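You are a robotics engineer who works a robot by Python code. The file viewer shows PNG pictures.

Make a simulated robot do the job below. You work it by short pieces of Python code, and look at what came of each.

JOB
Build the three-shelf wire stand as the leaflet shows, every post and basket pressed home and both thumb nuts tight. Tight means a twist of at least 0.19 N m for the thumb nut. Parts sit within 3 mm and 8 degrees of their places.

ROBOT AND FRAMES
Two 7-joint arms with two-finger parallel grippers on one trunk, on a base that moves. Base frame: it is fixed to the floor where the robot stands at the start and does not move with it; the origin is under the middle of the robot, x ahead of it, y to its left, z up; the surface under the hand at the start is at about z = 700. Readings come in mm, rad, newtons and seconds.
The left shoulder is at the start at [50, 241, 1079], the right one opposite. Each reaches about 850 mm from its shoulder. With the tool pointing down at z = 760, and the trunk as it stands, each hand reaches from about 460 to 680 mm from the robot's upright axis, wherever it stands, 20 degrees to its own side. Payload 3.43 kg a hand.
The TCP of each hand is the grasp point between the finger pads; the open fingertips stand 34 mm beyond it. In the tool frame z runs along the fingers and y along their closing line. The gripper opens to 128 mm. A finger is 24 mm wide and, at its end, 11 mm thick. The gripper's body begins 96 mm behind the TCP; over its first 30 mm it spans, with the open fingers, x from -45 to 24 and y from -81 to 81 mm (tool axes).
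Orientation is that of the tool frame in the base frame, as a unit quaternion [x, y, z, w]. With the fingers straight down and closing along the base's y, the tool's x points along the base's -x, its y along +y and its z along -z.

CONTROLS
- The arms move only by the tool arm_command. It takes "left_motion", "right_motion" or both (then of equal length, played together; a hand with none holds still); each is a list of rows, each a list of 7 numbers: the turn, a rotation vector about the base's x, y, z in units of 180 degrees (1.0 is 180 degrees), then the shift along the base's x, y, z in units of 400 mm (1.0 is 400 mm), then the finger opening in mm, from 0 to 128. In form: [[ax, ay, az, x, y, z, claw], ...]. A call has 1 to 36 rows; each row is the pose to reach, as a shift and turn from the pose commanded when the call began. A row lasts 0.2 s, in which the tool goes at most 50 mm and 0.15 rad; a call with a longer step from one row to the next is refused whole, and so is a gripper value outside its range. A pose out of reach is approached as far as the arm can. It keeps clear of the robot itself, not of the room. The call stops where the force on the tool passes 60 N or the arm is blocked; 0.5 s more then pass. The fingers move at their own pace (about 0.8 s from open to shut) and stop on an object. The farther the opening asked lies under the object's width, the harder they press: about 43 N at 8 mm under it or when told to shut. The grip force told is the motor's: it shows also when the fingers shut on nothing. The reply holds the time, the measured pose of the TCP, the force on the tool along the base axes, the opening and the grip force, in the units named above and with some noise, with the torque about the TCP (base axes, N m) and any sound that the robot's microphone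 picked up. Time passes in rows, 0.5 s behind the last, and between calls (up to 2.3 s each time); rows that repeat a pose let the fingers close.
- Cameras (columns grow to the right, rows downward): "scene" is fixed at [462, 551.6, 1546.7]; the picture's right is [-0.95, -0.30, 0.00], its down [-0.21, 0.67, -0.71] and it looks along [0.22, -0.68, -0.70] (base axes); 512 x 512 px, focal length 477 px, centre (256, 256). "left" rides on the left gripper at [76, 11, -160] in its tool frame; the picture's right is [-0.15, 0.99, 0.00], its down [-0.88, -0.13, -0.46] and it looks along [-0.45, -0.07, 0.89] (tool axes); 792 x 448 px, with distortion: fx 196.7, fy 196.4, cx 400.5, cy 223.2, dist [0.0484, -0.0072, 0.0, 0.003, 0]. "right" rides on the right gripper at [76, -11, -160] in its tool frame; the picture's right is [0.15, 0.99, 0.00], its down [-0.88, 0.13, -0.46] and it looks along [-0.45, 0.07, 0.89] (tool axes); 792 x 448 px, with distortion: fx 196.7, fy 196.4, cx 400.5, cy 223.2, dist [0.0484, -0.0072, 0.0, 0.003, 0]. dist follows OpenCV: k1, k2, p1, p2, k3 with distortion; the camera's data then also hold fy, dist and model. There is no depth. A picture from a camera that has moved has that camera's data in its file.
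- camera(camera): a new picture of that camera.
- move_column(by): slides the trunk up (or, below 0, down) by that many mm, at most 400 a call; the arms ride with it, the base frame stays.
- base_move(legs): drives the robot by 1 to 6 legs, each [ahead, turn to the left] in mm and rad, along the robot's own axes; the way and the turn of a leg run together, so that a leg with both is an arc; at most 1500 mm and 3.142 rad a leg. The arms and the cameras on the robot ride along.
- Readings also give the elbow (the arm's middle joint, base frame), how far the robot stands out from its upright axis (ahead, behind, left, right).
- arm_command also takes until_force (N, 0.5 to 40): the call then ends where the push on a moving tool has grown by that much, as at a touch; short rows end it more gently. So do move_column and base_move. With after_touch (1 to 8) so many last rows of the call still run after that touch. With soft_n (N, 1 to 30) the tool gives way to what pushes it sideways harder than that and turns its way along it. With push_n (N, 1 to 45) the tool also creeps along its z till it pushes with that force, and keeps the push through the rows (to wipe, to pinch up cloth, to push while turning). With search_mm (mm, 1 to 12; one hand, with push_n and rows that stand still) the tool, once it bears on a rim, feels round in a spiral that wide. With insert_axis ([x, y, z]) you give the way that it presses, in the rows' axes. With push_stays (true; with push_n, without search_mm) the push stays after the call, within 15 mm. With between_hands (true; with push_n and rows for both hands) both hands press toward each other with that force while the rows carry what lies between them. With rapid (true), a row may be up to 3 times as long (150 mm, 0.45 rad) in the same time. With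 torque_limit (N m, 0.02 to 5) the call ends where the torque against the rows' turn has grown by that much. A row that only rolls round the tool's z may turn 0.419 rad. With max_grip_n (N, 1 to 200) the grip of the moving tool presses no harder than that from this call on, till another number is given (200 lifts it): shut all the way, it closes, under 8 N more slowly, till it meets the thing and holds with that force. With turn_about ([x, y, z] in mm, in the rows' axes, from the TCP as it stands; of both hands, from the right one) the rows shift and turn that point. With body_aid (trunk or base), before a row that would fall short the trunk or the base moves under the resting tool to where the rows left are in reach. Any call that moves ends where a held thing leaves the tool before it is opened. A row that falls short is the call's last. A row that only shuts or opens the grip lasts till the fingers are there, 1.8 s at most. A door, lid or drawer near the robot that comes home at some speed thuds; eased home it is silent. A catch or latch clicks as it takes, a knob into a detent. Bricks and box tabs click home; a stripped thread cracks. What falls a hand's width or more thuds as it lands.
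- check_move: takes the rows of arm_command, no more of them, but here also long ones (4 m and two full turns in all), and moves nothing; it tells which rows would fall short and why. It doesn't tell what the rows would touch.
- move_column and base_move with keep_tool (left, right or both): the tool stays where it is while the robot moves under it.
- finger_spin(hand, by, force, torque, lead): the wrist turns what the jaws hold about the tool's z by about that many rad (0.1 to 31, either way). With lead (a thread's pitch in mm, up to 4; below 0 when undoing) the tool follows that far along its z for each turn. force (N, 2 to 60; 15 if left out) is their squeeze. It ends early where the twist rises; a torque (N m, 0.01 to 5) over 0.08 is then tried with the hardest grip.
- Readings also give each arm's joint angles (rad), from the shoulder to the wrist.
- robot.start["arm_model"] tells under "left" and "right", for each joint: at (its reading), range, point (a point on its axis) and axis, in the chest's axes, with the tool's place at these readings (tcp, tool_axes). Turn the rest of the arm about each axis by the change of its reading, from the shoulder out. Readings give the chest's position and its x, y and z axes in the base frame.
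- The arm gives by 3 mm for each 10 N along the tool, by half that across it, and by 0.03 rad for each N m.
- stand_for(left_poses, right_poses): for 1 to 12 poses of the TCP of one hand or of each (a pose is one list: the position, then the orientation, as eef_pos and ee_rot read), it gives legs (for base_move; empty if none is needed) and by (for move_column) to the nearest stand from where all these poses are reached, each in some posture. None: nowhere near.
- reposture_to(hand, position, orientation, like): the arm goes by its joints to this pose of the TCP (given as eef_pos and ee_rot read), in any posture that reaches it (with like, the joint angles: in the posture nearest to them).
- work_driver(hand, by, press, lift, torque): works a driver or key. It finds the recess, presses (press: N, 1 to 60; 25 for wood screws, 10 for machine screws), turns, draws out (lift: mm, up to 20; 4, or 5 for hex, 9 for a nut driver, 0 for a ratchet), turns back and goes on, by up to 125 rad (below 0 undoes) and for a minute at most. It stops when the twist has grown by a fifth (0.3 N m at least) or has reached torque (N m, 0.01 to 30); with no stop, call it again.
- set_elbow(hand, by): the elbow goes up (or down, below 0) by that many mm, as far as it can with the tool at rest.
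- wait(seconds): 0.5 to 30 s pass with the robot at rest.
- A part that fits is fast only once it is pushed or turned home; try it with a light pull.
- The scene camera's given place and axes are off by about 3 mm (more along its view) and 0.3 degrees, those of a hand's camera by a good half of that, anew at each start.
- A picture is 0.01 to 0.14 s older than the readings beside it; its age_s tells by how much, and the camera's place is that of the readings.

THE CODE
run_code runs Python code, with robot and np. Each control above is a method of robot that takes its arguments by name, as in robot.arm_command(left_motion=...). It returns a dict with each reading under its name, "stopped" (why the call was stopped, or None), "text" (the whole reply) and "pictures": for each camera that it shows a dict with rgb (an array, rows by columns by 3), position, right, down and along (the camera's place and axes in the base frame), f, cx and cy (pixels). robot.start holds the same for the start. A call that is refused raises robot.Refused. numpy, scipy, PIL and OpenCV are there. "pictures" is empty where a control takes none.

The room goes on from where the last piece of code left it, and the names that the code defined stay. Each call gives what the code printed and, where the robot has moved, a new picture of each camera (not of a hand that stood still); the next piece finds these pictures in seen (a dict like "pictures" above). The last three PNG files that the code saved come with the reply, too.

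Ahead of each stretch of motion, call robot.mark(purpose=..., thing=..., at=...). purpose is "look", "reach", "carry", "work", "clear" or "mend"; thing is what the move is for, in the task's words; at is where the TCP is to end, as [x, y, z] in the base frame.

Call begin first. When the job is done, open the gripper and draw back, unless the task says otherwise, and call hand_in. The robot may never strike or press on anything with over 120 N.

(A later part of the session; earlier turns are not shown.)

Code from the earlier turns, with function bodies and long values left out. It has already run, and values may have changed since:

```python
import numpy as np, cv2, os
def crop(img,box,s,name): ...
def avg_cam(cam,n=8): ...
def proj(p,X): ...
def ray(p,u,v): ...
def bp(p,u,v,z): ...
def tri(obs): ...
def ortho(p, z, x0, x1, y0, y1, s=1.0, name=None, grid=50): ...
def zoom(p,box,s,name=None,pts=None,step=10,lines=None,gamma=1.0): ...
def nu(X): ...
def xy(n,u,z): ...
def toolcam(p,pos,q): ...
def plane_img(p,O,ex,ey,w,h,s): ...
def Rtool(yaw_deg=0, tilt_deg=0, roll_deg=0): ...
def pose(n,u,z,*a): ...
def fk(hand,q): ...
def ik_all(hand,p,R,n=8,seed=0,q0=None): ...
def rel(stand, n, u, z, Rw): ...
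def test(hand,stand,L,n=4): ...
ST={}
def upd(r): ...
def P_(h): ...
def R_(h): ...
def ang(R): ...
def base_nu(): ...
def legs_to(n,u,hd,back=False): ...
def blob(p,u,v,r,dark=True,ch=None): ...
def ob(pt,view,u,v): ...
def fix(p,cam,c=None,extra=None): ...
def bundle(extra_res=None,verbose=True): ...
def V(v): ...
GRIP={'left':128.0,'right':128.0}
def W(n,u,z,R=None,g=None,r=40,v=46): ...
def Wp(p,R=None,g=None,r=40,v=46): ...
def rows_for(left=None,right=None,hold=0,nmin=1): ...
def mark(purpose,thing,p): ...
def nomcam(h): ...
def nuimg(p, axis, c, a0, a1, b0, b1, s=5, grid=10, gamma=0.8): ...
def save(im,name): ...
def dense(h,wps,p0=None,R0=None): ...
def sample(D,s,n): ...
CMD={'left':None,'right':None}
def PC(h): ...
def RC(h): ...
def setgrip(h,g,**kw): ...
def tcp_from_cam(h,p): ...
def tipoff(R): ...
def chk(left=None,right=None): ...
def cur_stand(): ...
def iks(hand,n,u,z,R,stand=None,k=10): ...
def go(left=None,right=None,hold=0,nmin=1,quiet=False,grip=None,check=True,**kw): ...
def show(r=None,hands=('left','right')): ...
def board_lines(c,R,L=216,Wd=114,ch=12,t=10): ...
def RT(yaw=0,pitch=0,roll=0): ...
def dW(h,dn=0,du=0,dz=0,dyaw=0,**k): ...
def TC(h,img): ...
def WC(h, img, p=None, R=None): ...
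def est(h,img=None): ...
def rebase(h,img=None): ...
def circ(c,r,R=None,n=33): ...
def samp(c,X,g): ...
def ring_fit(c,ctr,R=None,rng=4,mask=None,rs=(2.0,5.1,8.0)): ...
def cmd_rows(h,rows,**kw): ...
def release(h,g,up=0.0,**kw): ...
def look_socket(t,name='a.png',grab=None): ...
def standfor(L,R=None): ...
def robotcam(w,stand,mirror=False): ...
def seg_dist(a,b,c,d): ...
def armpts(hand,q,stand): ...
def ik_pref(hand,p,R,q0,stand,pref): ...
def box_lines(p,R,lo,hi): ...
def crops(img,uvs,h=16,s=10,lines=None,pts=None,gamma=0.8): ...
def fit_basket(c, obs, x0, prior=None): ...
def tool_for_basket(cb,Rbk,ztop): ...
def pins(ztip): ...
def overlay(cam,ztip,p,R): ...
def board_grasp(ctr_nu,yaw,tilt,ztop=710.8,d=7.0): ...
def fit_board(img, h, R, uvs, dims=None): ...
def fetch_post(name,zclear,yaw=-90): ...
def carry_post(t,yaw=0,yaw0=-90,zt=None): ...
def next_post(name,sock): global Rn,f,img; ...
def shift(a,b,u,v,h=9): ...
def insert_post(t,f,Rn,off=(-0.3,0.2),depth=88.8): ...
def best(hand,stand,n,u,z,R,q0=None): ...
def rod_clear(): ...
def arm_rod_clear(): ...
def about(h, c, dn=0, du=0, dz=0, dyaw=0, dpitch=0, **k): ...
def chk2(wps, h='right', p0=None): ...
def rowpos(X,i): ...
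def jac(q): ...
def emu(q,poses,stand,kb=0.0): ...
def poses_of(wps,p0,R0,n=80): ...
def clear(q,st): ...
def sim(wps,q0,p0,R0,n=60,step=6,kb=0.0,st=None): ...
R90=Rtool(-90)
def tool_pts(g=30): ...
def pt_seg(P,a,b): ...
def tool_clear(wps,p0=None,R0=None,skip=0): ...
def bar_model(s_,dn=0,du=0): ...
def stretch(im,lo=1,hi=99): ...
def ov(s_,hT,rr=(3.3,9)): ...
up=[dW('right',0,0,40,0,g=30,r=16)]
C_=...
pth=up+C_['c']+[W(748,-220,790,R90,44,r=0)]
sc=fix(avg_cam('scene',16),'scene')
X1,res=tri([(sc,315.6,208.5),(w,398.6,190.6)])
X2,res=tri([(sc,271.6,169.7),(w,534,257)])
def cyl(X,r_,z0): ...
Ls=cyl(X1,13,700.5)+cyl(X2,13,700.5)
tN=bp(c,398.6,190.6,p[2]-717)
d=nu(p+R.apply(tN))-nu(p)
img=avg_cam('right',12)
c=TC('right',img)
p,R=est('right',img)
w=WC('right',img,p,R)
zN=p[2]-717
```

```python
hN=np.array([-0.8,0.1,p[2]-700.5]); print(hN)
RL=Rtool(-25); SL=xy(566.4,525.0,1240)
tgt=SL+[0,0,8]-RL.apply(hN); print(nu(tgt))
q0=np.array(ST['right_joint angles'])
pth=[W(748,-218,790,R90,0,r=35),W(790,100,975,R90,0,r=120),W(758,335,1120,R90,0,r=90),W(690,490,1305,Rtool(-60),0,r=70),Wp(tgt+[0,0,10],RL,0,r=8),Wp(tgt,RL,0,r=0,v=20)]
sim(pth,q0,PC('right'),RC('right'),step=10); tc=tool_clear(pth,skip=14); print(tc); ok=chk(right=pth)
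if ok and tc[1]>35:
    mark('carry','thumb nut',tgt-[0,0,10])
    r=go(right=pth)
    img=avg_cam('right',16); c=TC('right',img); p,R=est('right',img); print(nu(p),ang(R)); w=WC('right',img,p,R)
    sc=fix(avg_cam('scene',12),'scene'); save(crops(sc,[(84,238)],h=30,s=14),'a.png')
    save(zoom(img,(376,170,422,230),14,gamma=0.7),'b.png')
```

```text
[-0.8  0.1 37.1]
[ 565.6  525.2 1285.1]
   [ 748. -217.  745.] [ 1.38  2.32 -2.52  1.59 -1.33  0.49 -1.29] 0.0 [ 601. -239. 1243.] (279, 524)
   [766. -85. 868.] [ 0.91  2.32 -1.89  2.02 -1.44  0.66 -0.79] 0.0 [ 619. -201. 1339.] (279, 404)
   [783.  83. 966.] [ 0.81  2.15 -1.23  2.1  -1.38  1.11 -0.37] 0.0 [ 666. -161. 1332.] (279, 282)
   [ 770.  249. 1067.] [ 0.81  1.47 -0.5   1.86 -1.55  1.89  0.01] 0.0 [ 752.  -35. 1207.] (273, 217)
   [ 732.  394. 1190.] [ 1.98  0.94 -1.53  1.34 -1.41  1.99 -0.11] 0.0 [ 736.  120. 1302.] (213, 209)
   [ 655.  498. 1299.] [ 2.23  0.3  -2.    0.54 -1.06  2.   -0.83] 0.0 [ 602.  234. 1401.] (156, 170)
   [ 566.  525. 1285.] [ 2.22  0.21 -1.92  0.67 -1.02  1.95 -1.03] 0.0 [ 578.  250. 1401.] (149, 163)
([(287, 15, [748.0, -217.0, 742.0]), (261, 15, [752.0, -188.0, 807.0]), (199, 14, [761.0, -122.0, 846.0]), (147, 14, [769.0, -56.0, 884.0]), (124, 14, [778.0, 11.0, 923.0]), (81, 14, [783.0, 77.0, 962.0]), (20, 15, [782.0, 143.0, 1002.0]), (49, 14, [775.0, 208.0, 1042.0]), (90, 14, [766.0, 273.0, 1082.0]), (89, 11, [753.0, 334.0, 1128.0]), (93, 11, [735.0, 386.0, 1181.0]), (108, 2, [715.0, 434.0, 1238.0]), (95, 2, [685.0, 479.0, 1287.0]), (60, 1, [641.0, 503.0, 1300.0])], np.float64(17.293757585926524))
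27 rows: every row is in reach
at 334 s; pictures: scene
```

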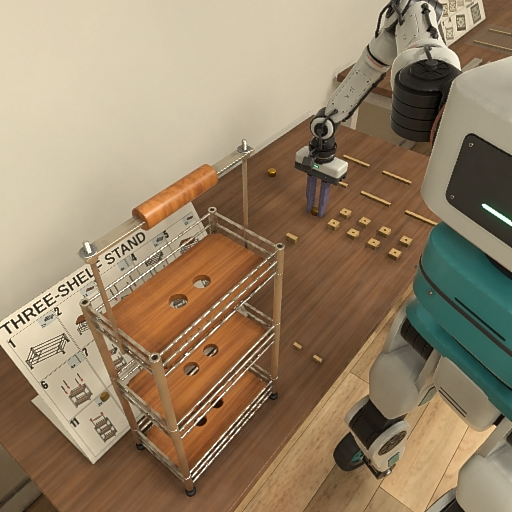

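```python
pth=[W(748,-218,790,R90,0,r=35),W(738,100,990,R90,0,r=120),W(752,335,1125,R90,0,r=90),W(690,490,1305,Rtool(-60),0,r=70),Wp(tgt+[0,0,10],RL,0,r=8),Wp(tgt,RL,0,r=0,v=20)]
qe,_,_=sim(pth,q0,PC('right'),RC('right'),step=10); tc=tool_clear(pth,skip=14); print(tc); ok=chk(right=pth)
if ok and tc[1]>35 and qe[1]<1:
    mark('carry','thumb nut',tgt-[0,0,10])
    r=go(right=pth)
    img=avg_cam('right',16); c=TC('right',img); p,R=est('right',img); print(nu(p),ang(R)); w=WC('right',img,p,R)
    sc=fix(avg_cam('scene',12),'scene'); save(crops(sc,[(84,238)],h=30,s=14),'a.png')
    save(zoom(img,(376,170,422,230),14,gamma=0.7),'b.png')
```

```text
[ 748. -217.  745.] [ 1.38  2.32 -2.52  1.59 -1.33  0.49 -1.29] 0.0 [ 601. -239. 1243.] (279, 524)
   [744. -88. 872.] [ 0.87  2.37 -1.9   2.1  -1.48  0.62 -0.76] 0.0 [ 609. -202. 1351.] (279, 400)
   [740.  77. 975.] [ 0.77  2.25 -1.2   2.27 -1.37  1.05 -0.29] 0.0 [ 645. -168. 1357.] (279, 269)
   [ 747.  244. 1073.] [ 0.6   1.43 -0.23  1.95 -1.54  1.96  0.09] 0.0 [ 751.  -33. 1194.] (273, 198)
   [ 729.  393. 1193.] [ 1.99  0.94 -1.54  1.34 -1.4   1.99 -0.1 ] 0.0 [ 735.  120. 1304.] (213, 209)
   [ 654.  498. 1299.] [ 2.23  0.3  -2.    0.54 -1.06  2.   -0.83] 0.0 [ 602.  234. 1401.] (156, 170)
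   [ 566.  525. 1285.] [ 2.22  0.21 -1.91  0.67 -1.03  1.95 -1.03] 0.0 [ 578.  250. 1401.] (149, 163)
([(287, 15, [748.0, -217.0, 742.0]), (263, 15, [747.0, -189.0, 808.0]), (206, 15, [745.0, -124.0, 849.0]), (161, 14, [743.0, -59.0, 890.0]), (145, 14, [741.0, 5.0, 931.0]), (93, 15, [740.0, 71.0, 971.0]), (56, 15, [741.0, 136.0, 1010.0]), (72, 14, [744.0, 203.0, 1049.0]), (81, 5, [748.0, 269.0, 1087.0]), (83, 11, [745.0, 331.0, 1132.0]), (91, 11, [732.0, 386.0, 1184.0]), (106, 2, [712.0, 434.0, 1240.0]), (94, 2, [684.0, 480.0, 1288.0]), (60, 1, [641.0, 504.0, 1300.0])], np.float64(55.26469124704825))
27 rows: every row is in reach
right nu [ 565.8  523.1 1285.2] ang [-25.05  -0.57  -0.12] F [-0.7  0.9 -0.6] T [-0.02  0.    0.  ] w 23.9 gf 43.2 
    q [ 2.2   0.22 -1.85  0.67 -1.07  1.96 -1.02] elbow [ 581.  250. 1396.] t 340.6 chest z 1221.6
[ 565.6  522.9 1284.7] [-25.1  -0.6  -0.1]
at 341 s; pictures: scene, right, a.png, b.png
```

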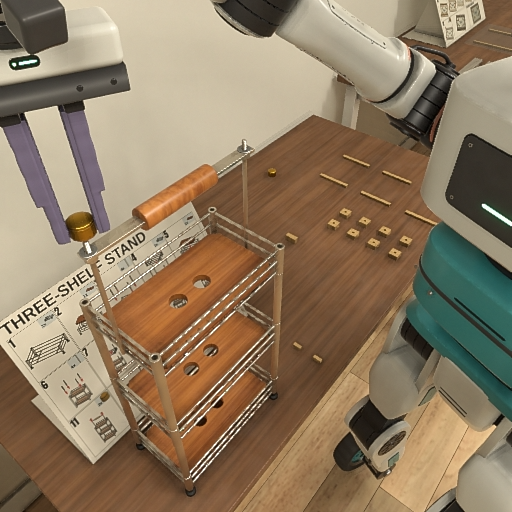

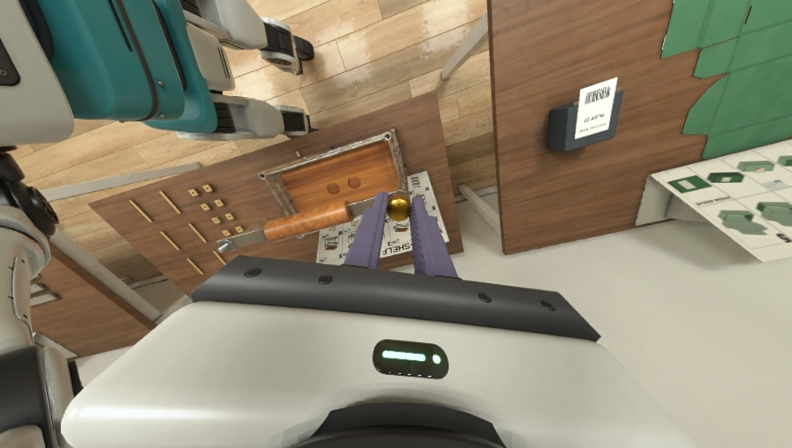

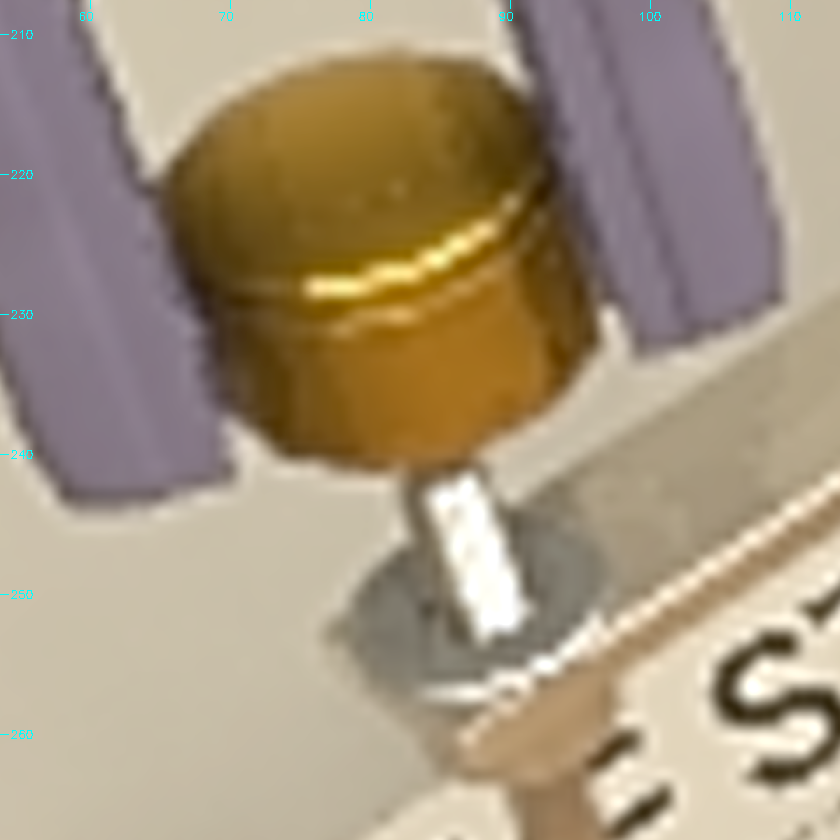

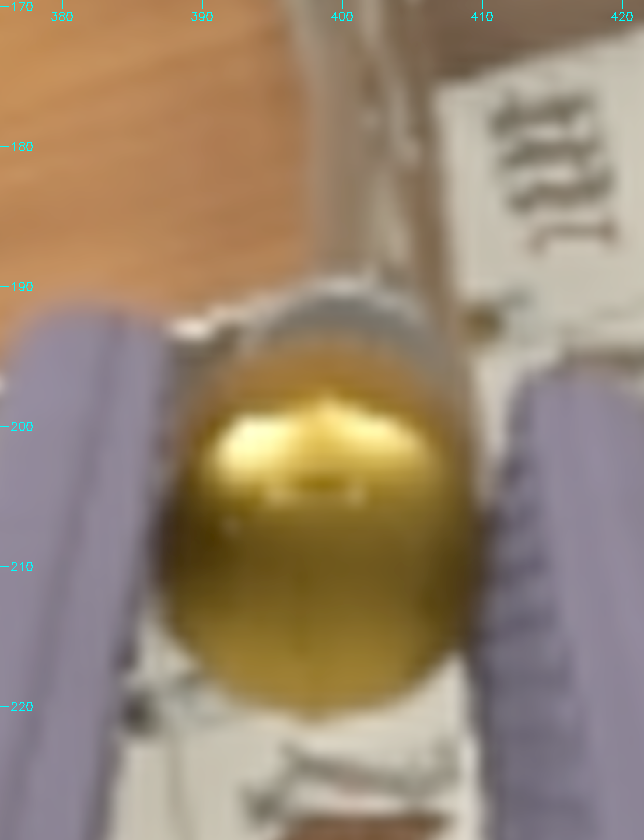

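```python
def nut_lines(cb,R_=None,H=16.5,r_=12.1):
    up_=np.array([0,0,1.]) if R_ is None else R_.apply([0,0,-1.])
    return [circ(cb,r_),circ(cb+up_*(H-1),r_)]
def stud_lines(S):
    return [circ([S[0],S[1],1240],2.8),circ([S[0],S[1],1227],9),circ([S[0],S[1],1227],2.9)]
nb=p+R.apply(hN); print('nut bottom',nu(nb))
L=nut_lines(nb,R)+stud_lines(SL)
a=crops(sc,[(84,238)],h=28,s=13,lines=[proj(sc,l) for l in L])
b=zoom(img,(374,174,422,230),13,gamma=0.7,lines=[proj(w,l) for l in L])
save(np.hstack([a,b]),'a.png')
```

```text
nut bottom [ 566.   522.7 1247.6]
at 341 s; pictures: a.png
```

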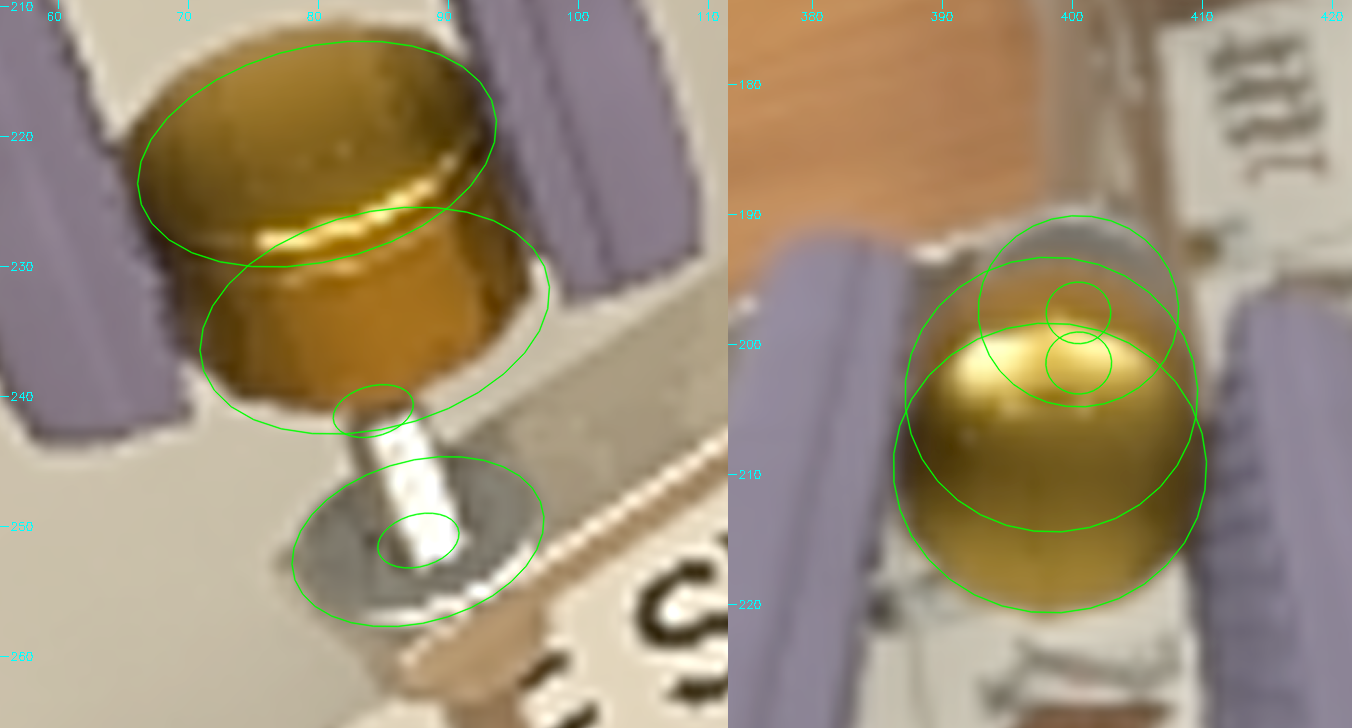

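```python
r=go(right=[dW('right',-0.2,1.7,-7.5,0,r=0,v=5)],nmin=2)
img=avg_cam('right',16); c=TC('right',img); p,R=est('right',img); print(nu(p),ang(R)); w=WC('right',img,p,R)
sc=fix(avg_cam('scene',16),'scene')
def nut_ov(S,px,dz_sc=2.0,off=(0.5,0.3),h=28,s=13):
    nb=p+R.apply(hN)
    # ideal: nut exactly on the stud's axis
    Ls=[proj(sc,l)+off for l in nut_lines(np.r_[S[:2],nb[2]+dz_sc],R)+stud_lines(S)]
    Lh=[proj(w,l-[0,0,dz_sc]) for l in stud_lines(nb)]+[proj(w,l) for l in nut_lines(nb,R)]
    a=crops(sc,[px],h=h,s=s,lines=Ls); b=zoom(img,(374,174,422,230),13,gamma=0.7,lines=Lh)
    a0=crops(sc,[px],h=h,s=s); b0=zoom(img,(374,174,422,230),13,gamma=0.7)
    H=max(a.shape[0],b.shape[0]); pad=lambda x:np.pad(x,((0,H-x.shape[0]),(0,0),(0,0)))
    return np.hstack([pad(a),pad(b)]),np.hstack([pad(a0),pad(b0)])
a,b=nut_ov(SL,(85,242)); save(a,'a.png'); save(b,'b.png')
```

```text
right nu [ 566.5  526.  1277.7] ang [-25.16  -0.42  -0.18] F [-0.8 -0.1 -1.2] T [ 0.01  0.03 -0.02] w 23.9 gf 42.7 
    q [ 2.19  0.23 -1.85  0.7  -1.07  1.94 -1.01] elbow [ 583.  252. 1392.] t 341.7 chest z 1221.6
[ 566.7  526.  1277.1] [-25.1  -0.4  -0.1]
at 342 s; pictures: scene, right, a.png, b.png
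```

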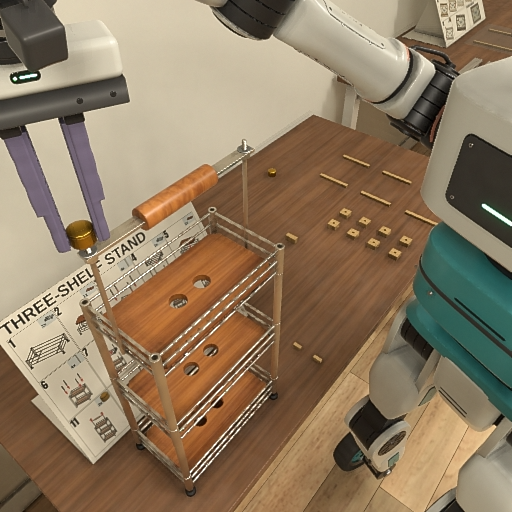

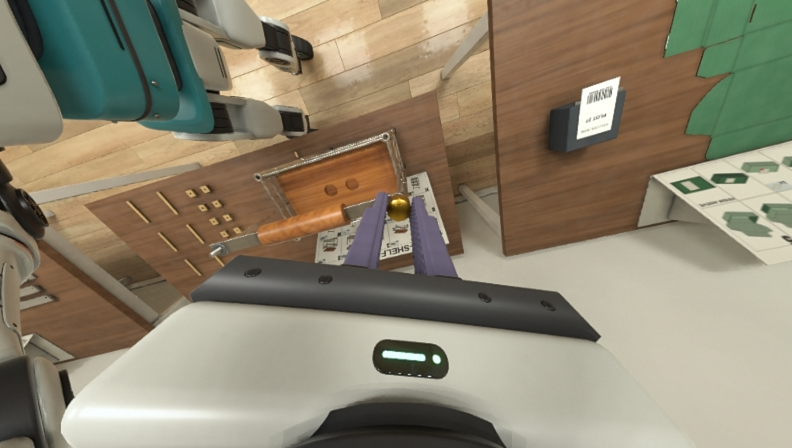

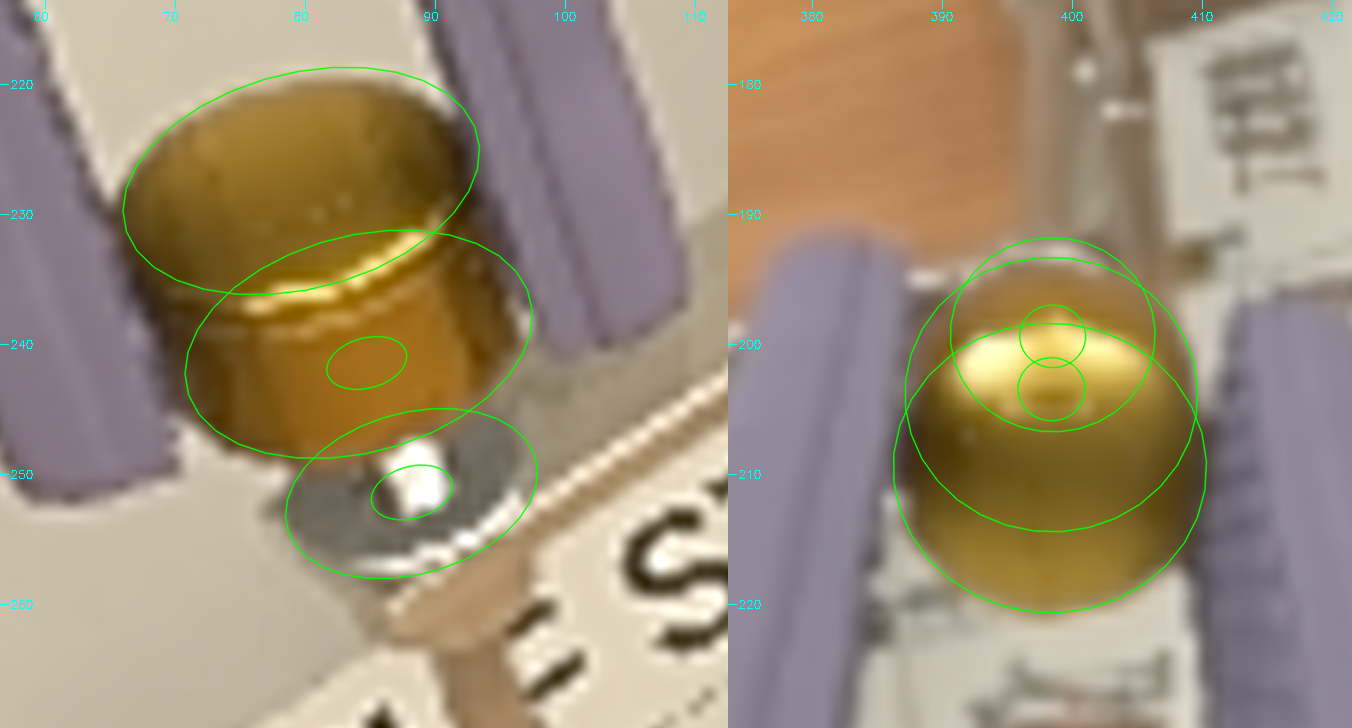

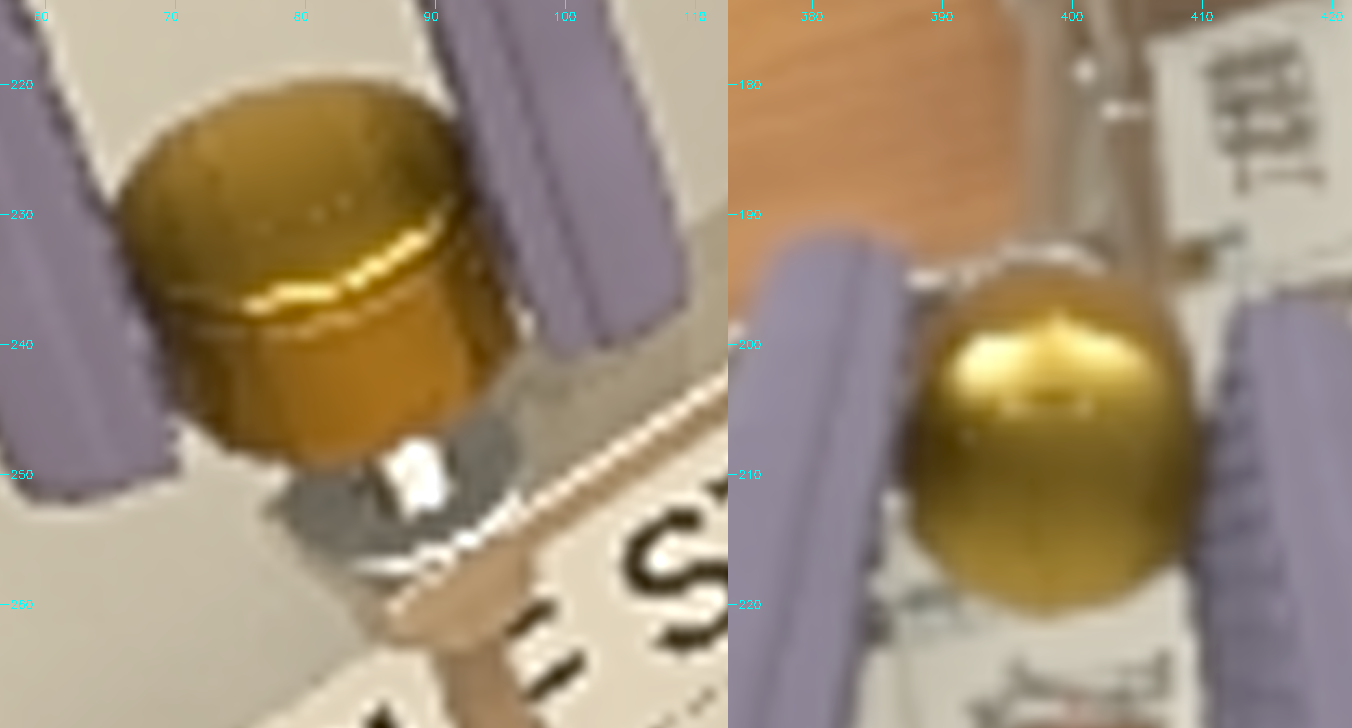

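```python
r=go(right=[dW('right',-0.3,-0.55,-1,0,r=0.3,v=1.2),dW('right',-0.3,-0.55,-12,0,r=0,v=2.5)],until_force=3.5)
img=avg_cam('right',16); c=TC('right',img); p,R=est('right',img); print(nu(p),ang(R)); w=WC('right',img,p,R)
sc=fix(avg_cam('scene',16),'scene')
a,b=nut_ov(SL,(85,244)); save(a,'a.png'); save(b,'b.png')
```

```text
STOPPED: stopped in row 7 (right hand): the force on the tool changed by as much as was asked; the commanded pose now lies on the row's line, as far along as the tool got
  > stopped in row 7 (right hand): the force on the tool changed by as much as was asked; the commanded pose now lies on the row's line, as far along as the tool got
right nu [ 567.7  525.9 1266.6] ang [-25.16  -0.42  -0.18] F [ 0.4  0.6 -0.5] T [ 0.02 -0.   -0.01] w 23.9 gf 43.0 
    q [ 2.18  0.26 -1.85  0.76 -1.07  1.92 -0.98] elbow [ 595.  246. 1392.] t 343.7 chest z 1221.6
[ 566.4  526.3 1266.5] [-25.1  -0.5  -0. ]
at 344 s; pictures: scene, right, a.png, b.png
```

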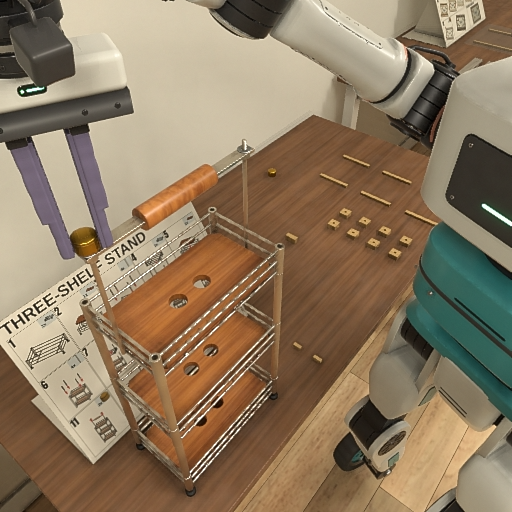

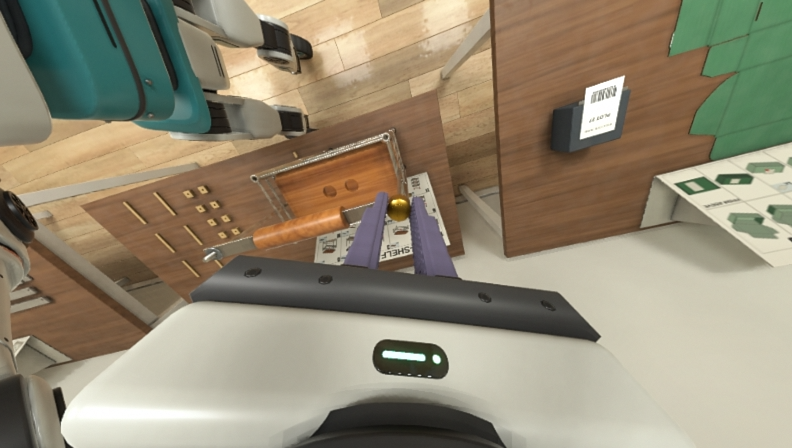

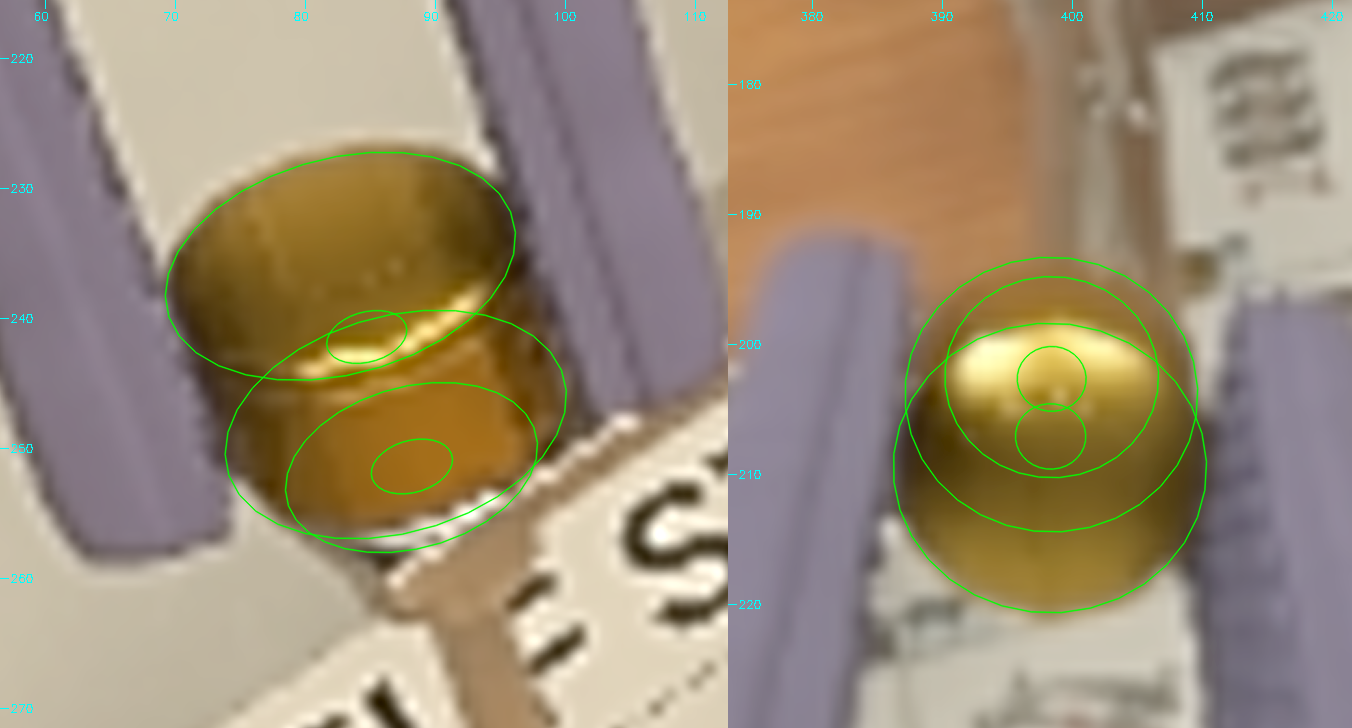

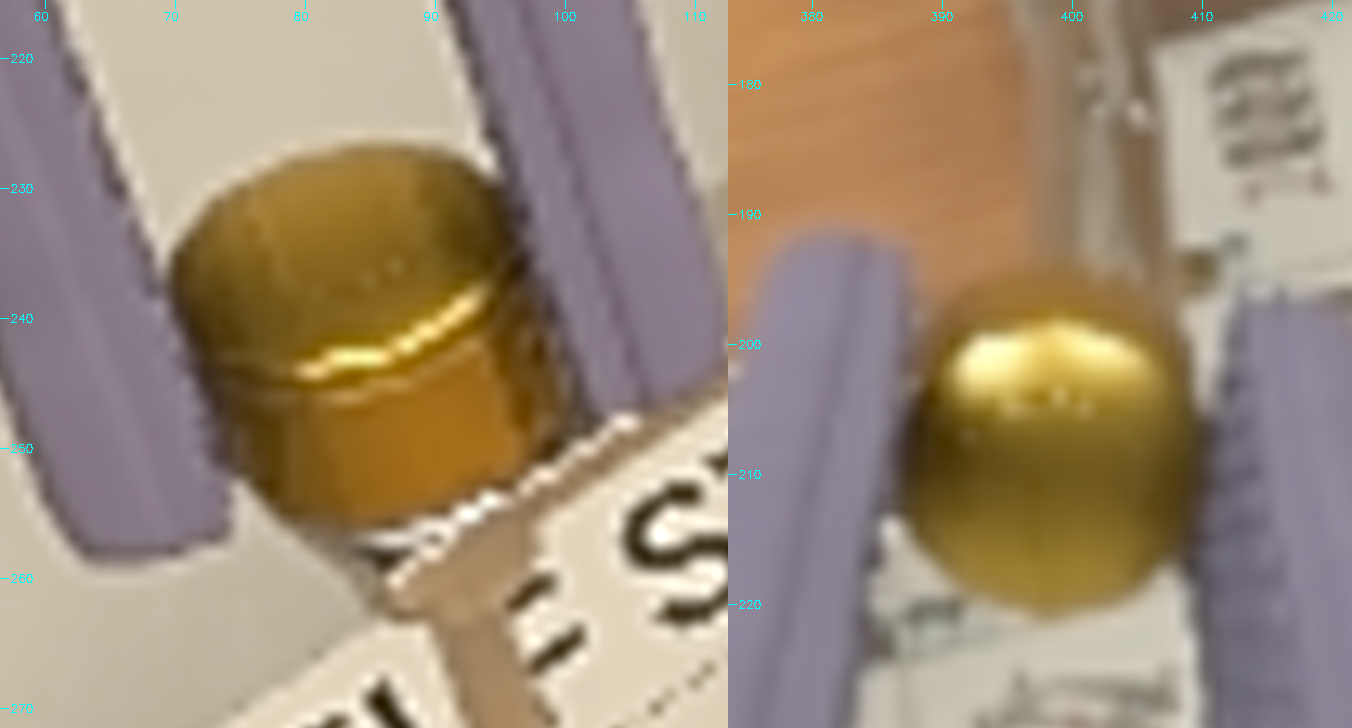

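```python
mark('work','thumb nut',p-[0,0,4])
r=upd(robot.finger_spin(hand='right',by=31,force=15,torque=0.28,lead=1.0)); print(r['text']); CMD['right']=None
GRIP['right']=float(ST['right_gripper_width'])
show(r,['right'])
img=avg_cam('right',8); c=TC('right',img); p,R=est('right',img); print(nu(p),ang(R))
sc=fix(avg_cam('scene',16),'scene')
save(np.hstack([crops(sc,[(85,244)],h=28,s=13),zoom(img,(370,174,426,230),13,gamma=0.7)]),'a.png')
```

```text
time: 404.5
left_eef_pos: [335.1, 492.9, 1039.3]
left_ee_rot: [-0.178, 0.922, 0.065, 0.337]
left_wrist_force: [0.9, -0.6, -0.1]
left_mean force: [0.11, -0.05, -0.26]
left_torque: [-0.01, -0.02, -0.01]
left_gripper_width: 32.3
left_gripper_force: 0.0
left_joint angles: [2.032, 1.34, -2.077, 2.313, 1.213, -0.857, 0.637]
left_elbow: [-104.9, 442.9, 1247.3]
right_eef_pos: [717.5, 285.6, 1263.5]
right_ee_rot: [0.73, -0.683, -0.003, -0.007]
right_wrist_force: [-0.1, -0.4, -0.2]
right_mean force: [0.05, 0.27, -0.22]
right_torque: [0.02, -0.03, 0.03]
right_gripper_width: 38.1
right_gripper_force: 0.0
right_joint angles: [2.131, 0.298, -1.703, 0.81, -1.199, 1.948, 2.909]
right_elbow: [654.5, 14.7, 1380.2]
trunk travel left (down, up): [-392.0, 9.0]
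robot x, y, heading: [216.1, -9.2, 0.857]
stands out: [616.0, 280.0, 605.0, 378.0]
chest position: [215.5, -11.2, 1221.6]
chest axes: [[0.6563, 0.7545, 0.0], [-0.7545, 0.6563, 0.0], [0.0, 0.0, 1.0]]
fingers rolled: 19.548
strokes: 7
  > fingers rolled: 19.548
  > strokes: 7
right nu [ 567.5  523.8 1263.5] ang [114.81   0.8   -0.35] F [ 0.  -0.4 -0.2] T [ 0.03 -0.02  0.03] w 38.1 gf 0.0 
    q [ 2.13  0.3  -1.7   0.81 -1.2   1.95  2.91] elbow [ 606.  248. 1380.] t 404.5 chest z 1221.6
[ 566.5  524.5 1263.7] [114.8   0.8  -0.3]
at 405 s; pictures: scene, right, a.png
```

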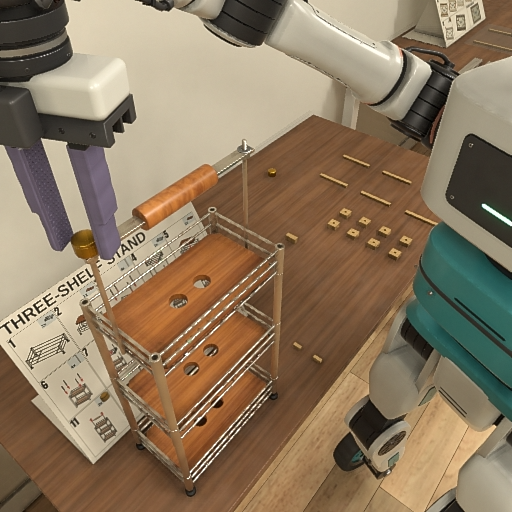

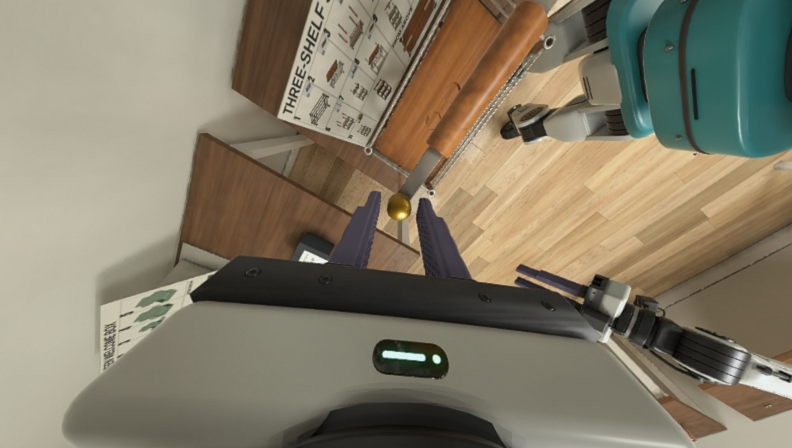

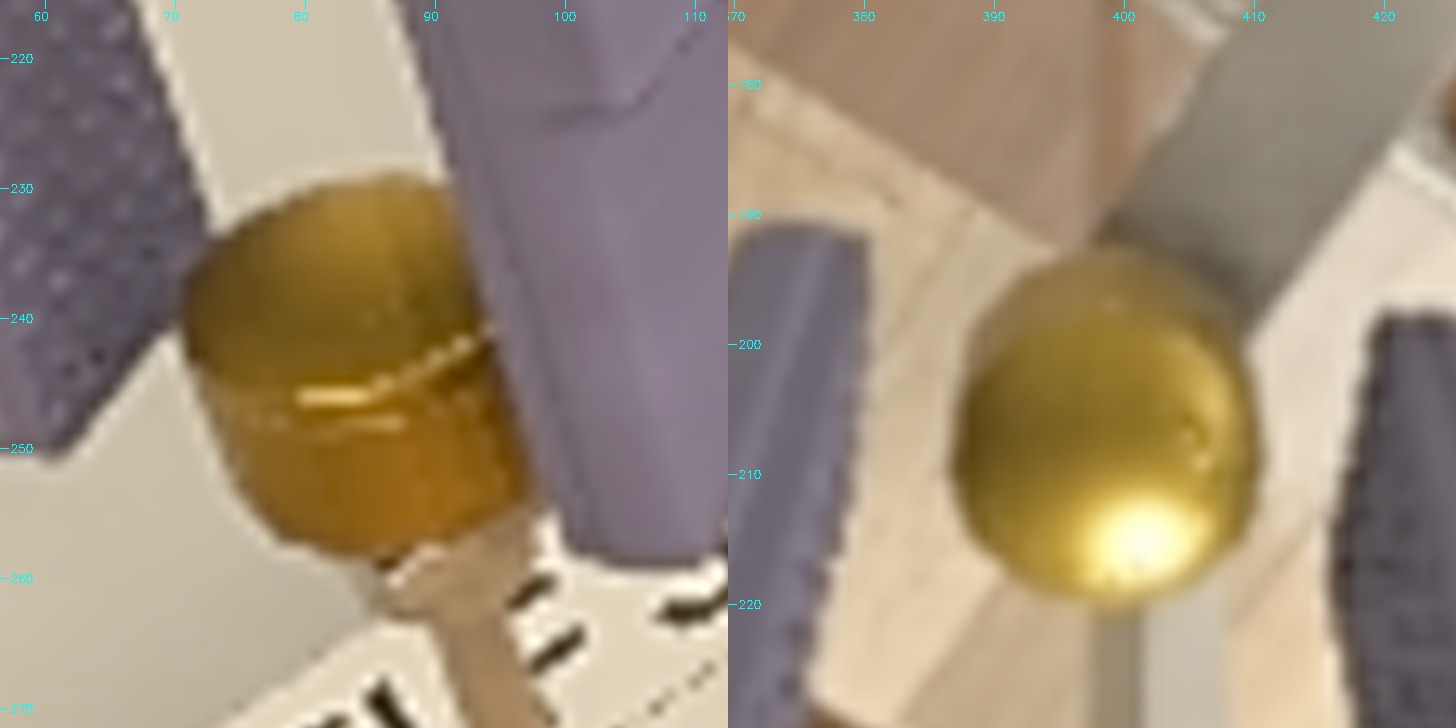

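```python
mark('work','thumb nut',p-[0,0,1.5])
r=upd(robot.finger_spin(hand='right',by=19,force=15,torque=0.28,lead=1.0)); CMD['right']=None
GRIP['right']=float(ST['right_gripper_width'])
show(r,['right'])
img=avg_cam('right',8); c=TC('right',img); p,R=est('right',img); print(nu(p),ang(R))
sc=fix(avg_cam('scene',16),'scene')
save(np.hstack([crops(sc,[(85,244)],h=28,s=13),zoom(img,(370,174,426,230),13,gamma=0.7)]),'a.png')
```

```text
STOPPED: the twist at the wrist rose to the torque asked for
  > fingers rolled: 10.21
  > strokes: 8
  > stopped: the twist at the wrist rose to the torque asked for
right nu [ 567.5  525.2 1263.1] ang [-112.23   -0.66   -0.09] F [ 0.4 -0.2 -0.4] T [-0.01 -0.04 -0.02] w 38.1 gf 0.0 
    q [ 2.05  0.3  -1.5   0.81 -1.37  2.02  0.61] elbow [ 607.  256. 1362.] t 471.3 chest z 1221.6
[ 566.8  525.7 1262.2] [-112.1   -0.6   -0.1]
at 471 s; pictures: scene, right, a.png
```

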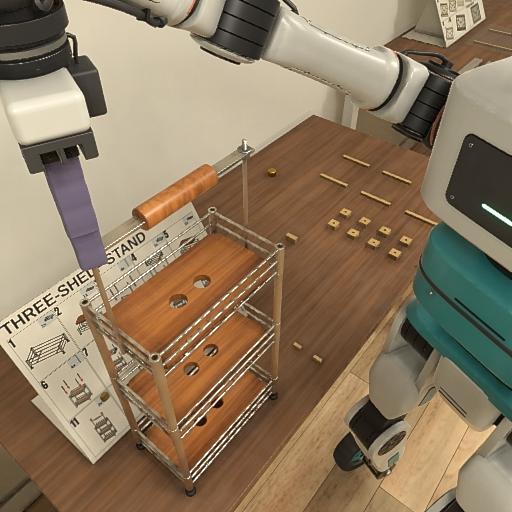

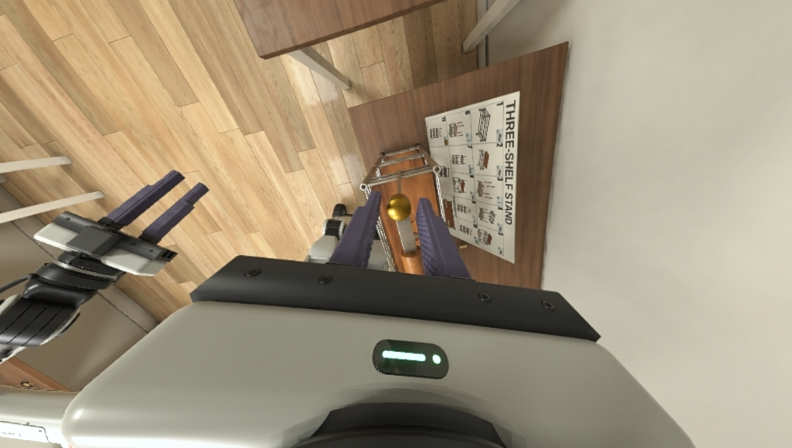

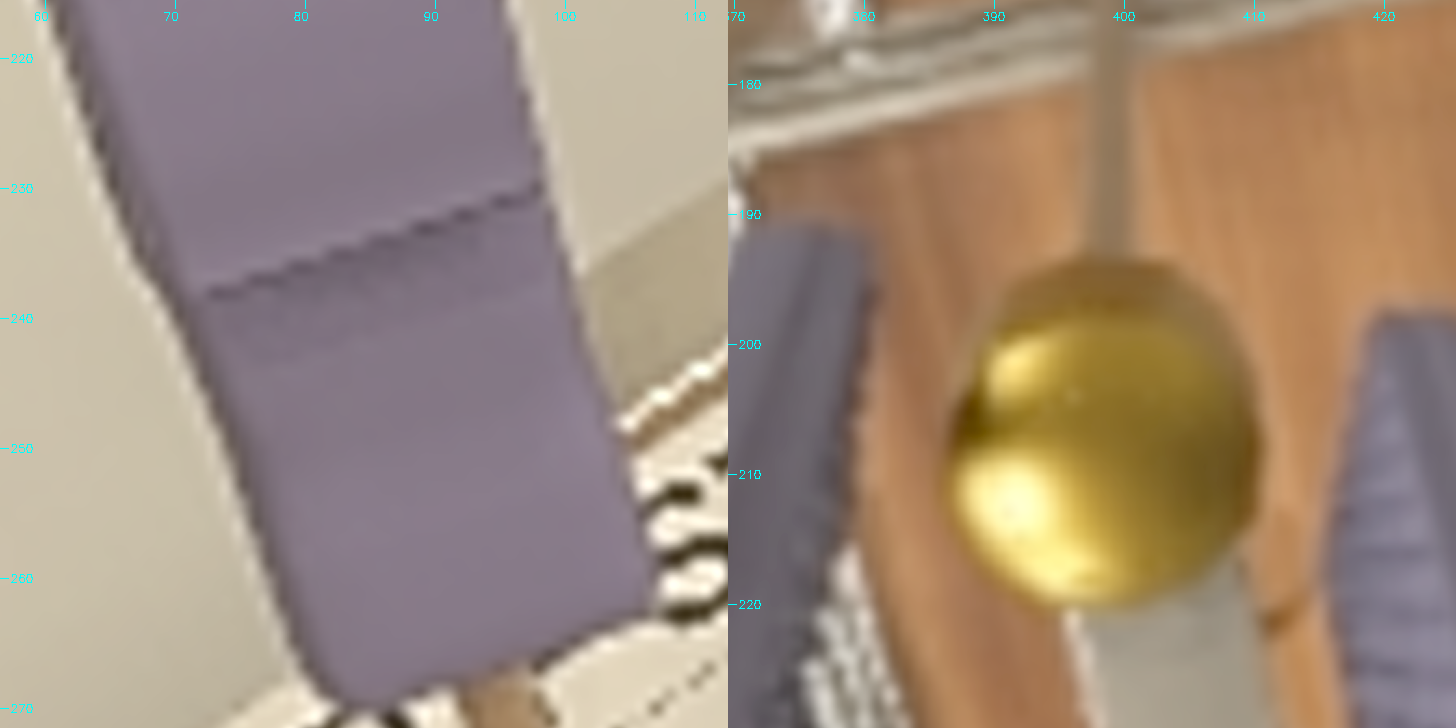

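```python
rebase('right',img)
q0=np.array(ST['right_joint angles'])
N2=(950.3,-287.0)
pth=[dW('right',0,0,26,0,g=38,r=12),W(690,480,1290,Rtool(-100),44,r=70),W(775,320,1160,R90,44,r=100),W(900,-50,1060,R90,44,r=150),W(N2[0],N2[1],990,R90,44,r=0)]
qe,pe,Re=sim(pth,q0,PC('right'),RC('right'),step=10); tc=tool_clear(pth); print(tc); ok=chk(right=pth)
st2=cur_stand()[:3]+(cur_stand()[3]-200,)
sim([W(N2[0],N2[1],738,R90,44,r=0)],qe,pe-[0,0,200],Re,n=10,step=5,st=st2)
print(robot.stand_for(right_poses=[list(xy(N2[0],N2[1],z))+list(R90.as_quat()) for z in (738,790)])['text'])
```

```text
[ 567.  526. 1268.] [ 2.08  0.28 -1.57  0.78 -1.32  2.01  0.59] 0.0 [ 603.  257. 1370.] (125, 135)
   [ 700.  454. 1268.] [ 2.21  0.59 -1.83  0.9  -1.22  1.98  0.11] 0.0 [ 671.  183. 1377.] (182, 199)
   [ 769.  325. 1174.] [ 2.24  1.16 -1.87  1.5  -1.33  1.91  0.02] 0.0 [ 748.   44. 1306.] (251, 243)
   [ 826.  170. 1120.] [ 0.87  1.77 -0.56  1.74 -1.38  1.86 -0.28] 0.0 [ 727. -100. 1267.] (279, 308)
   [ 878.   10. 1076.] [ 1.04  2.18 -1.11  1.67 -1.28  1.55 -0.79] 0.0 [ 651. -187. 1312.] (279, 422)
   [ 921. -152. 1030.] [ 1.18  2.26 -1.45  1.31 -1.28  1.46 -1.3 ] 0.0 [ 628. -212. 1293.] (279, 504)
   [ 950. -287.  990.] [ 1.36  2.08 -1.7   0.61 -1.26  1.48 -1.84] 0.0 [ 667. -189. 1247.] (279, 485)
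([(21, 2, [567.0, 526.0, 1265.0]), (28, 1, [613.0, 509.0, 1289.0]), (84, 2, [674.0, 479.0, 1282.0]), (111, 2, [715.0, 433.0, 1252.0]), (116, 11, [741.0, 384.0, 1212.0]), (120, 11, [766.0, 331.0, 1177.0]), (132, 5, [790.0, 272.0, 1149.0]), (136, 14, [812.0, 210.0, 1130.0]), (118, 14, [833.0, 147.0, 1113.0]), (125, 14, [855.0, 84.0, 1096.0]), (163, 14, [875.0, 20.0, 1079.0]), (217, 14, [894.0, -43.0, 1061.0]), (277, 14, [911.0, -107.0, 1043.0]), (326, 14, [926.0, -172.0, 1024.0]), (369, 14, [940.0, -237.0, 1005.0])], np.float64(14.592690764119371))
24 rows: right hand would fall short: row 12, 13, 14, 15, 16, 17, 18, 19, 20, 21, 22, 23, 24 (row 12: joint 1, 6 at its end (1 is at the shoulder); short by 23.0 mm and 0.0 rad; another posture of the arm reaches the last pose; with body_aid the robot looks for a place from which the rows are in reach)
   [ 950. -287.  788.] [ 1.37  2.08 -1.7   0.61 -1.26  1.48 -1.84] 0.0 [ 667. -189. 1046.] (270, 486)
   [ 950. -287.  758.] [ 1.47  2.07 -1.81  0.6  -1.27  1.43 -1.84] 0.0 [ 669. -188. 1031.] (270, 486)
   [ 950. -287.  738.] [ 1.53  2.06 -1.89  0.58 -1.27  1.4  -1.85] 0.0 [ 671. -186. 1020.] (270, 484)
legs: [[0.0, 0.588], [-270.4, 0.0], [0.0, -0.326]]
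by: -300.0
at 471 s; pictures: scene
```

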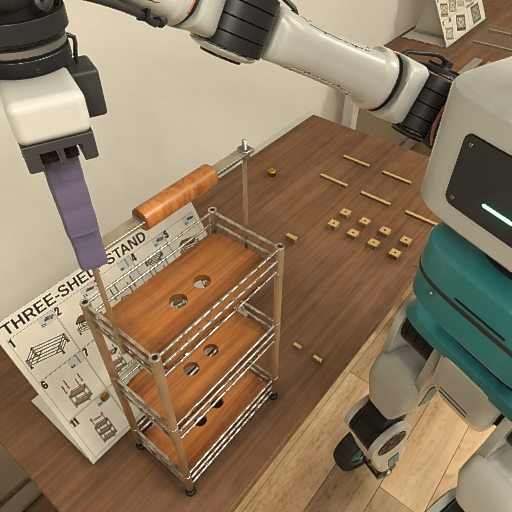

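```python
up=[dW('right',0,0,32,0,g=38,r=14)]
for k,mid in dict(a=[W(690,480,1292,Rtool(-100),44,r=70),W(755,335,1120,R90,44,r=90),W(750,120,1000,R90,44,r=100),W(870,-120,985,R90,44,r=100)],
                  b=[W(690,480,1292,Rtool(-100),44,r=70),W(760,335,1110,R90,44,r=90),W(745,150,990,R90,44,r=80),W(850,-80,950,R90,44,r=100)],
                  c=[W(690,480,1292,Rtool(-100),44,r=70),W(770,335,1120,R90,44,r=90),W(800,150,1050,R90,44,r=80),W(880,-80,1000,R90,44,r=100)]).items():
    pth=up+mid+[W(N2[0],N2[1],990,R90,44,r=0)]
    print(k); chk(right=pth); qe,pe,Re=sim(pth,q0,PC('right'),RC('right'),step=10); print([t[0] for t in tool_clear(pth)[0]])
```

```text
a
25 rows: every row is in reach
   [ 567.  526. 1268.] [ 2.08  0.28 -1.57  0.78 -1.32  2.01  0.59] 0.0 [ 603.  257. 1370.] (125, 136)
   [ 699.  454. 1260.] [ 2.21  0.6  -1.85  0.93 -1.2   1.96  0.12] 0.0 [ 674.  180. 1376.] (184, 200)
   [ 747.  335. 1131.] [ 2.2   1.18 -1.92  1.62 -1.33  1.79  0.1 ] 0.0 [ 750.   43. 1296.] (251, 212)
   [ 753.  180. 1035.] [ 2.21  1.79 -1.94  2.09 -1.56  1.85 -0.03] 0.0 [ 725. -107. 1187.] (279, 219)
   [804.  13. 993.] [ 2.12  2.29 -1.73  2.03 -1.78  1.96 -0.62] 0.0 [ 625. -204. 1121.] (279, 357)
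   [ 885. -151.  987.] [ 1.99  2.35 -1.54  1.51 -1.9   1.88 -1.25] 0.0 [ 605. -224. 1139.] (279, 503)
   [ 950. -287.  990.] [ 1.81  2.07 -1.37  0.61 -1.97  1.7  -1.85] 0.0 [ 669. -187. 1194.] (279, 484)
[21, 29, 85, 104, 91, 85, 85, 73, 47, 73, 135, 200, 245, 298, 358]
b
26 rows: every row is in reach
   [ 567.  526. 1268.] [ 2.08  0.28 -1.57  0.78 -1.32  2.01  0.59] 0.0 [ 602.  257. 1370.] (125, 136)
   [ 701.  453. 1257.] [ 2.21  0.61 -1.85  0.94 -1.21  1.95  0.12] 0.0 [ 676.  178. 1375.] (185, 201)
   [ 751.  337. 1121.] [ 2.18  1.18 -1.93  1.62 -1.34  1.77  0.09] 0.0 [ 751.   43. 1293.] (250, 211)
   [ 750.  185. 1015.] [ 2.16  1.79 -1.97  2.1  -1.59  1.78 -0.02] 0.0 [ 725. -108. 1188.] (279, 211)
   [806.  17. 967.] [ 2.06  2.3  -1.8   2.02 -1.8   1.84 -0.61] 0.0 [ 622. -209. 1128.] (279, 346)
   [ 884. -151.  964.] [ 1.95  2.37 -1.61  1.51 -1.86  1.78 -1.24] 0.0 [ 599. -229. 1144.] (279, 503)
   [ 950. -287.  990.] [ 1.77  2.08 -1.41  0.61 -1.9   1.68 -1.84] 0.0 [ 667. -188. 1199.] (279, 485)
[21, 29, 86, 106, 91, 86, 87, 60, 39, 65, 132, 179, 226, 287, 354]
c
25 rows: every row is in reach
   [ 567.  526. 1268.] [ 2.08  0.28 -1.57  0.78 -1.32  2.01  0.59] 0.0 [ 603.  257. 1370.] (125, 136)
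   [ 699.  458. 1264.] [ 2.21  0.58 -1.85  0.89 -1.2   1.96  0.11] 0.0 [ 669.  184. 1378.] (181, 198)
   [ 760.  344. 1140.] [ 2.2   1.14 -1.92  1.53 -1.33  1.81  0.05] 0.0 [ 748.   53. 1302.] (247, 223)
   [ 795.  187. 1065.] [ 2.26  1.72 -1.92  1.9  -1.55  1.91 -0.15] 0.0 [ 734.  -90. 1200.] (279, 259)
   [ 845.   20. 1022.] [ 2.15  2.15 -1.69  1.86 -1.78  2.   -0.67] 0.0 [ 659. -181. 1136.] (279, 384)
   [ 903. -147.  997.] [ 2.02  2.28 -1.52  1.43 -1.94  1.91 -1.28] 0.0 [ 624. -212. 1141.] (279, 499)
   [ 950. -287.  990.] [ 1.84  2.07 -1.35  0.61 -2.02  1.72 -1.86] 0.0 [ 669. -186. 1191.] (279, 483)
[21, 27, 83, 107, 100, 101, 108, 84, 61, 79, 130, 194, 254, 303, 360]
at 471 s; pictures: scene
```

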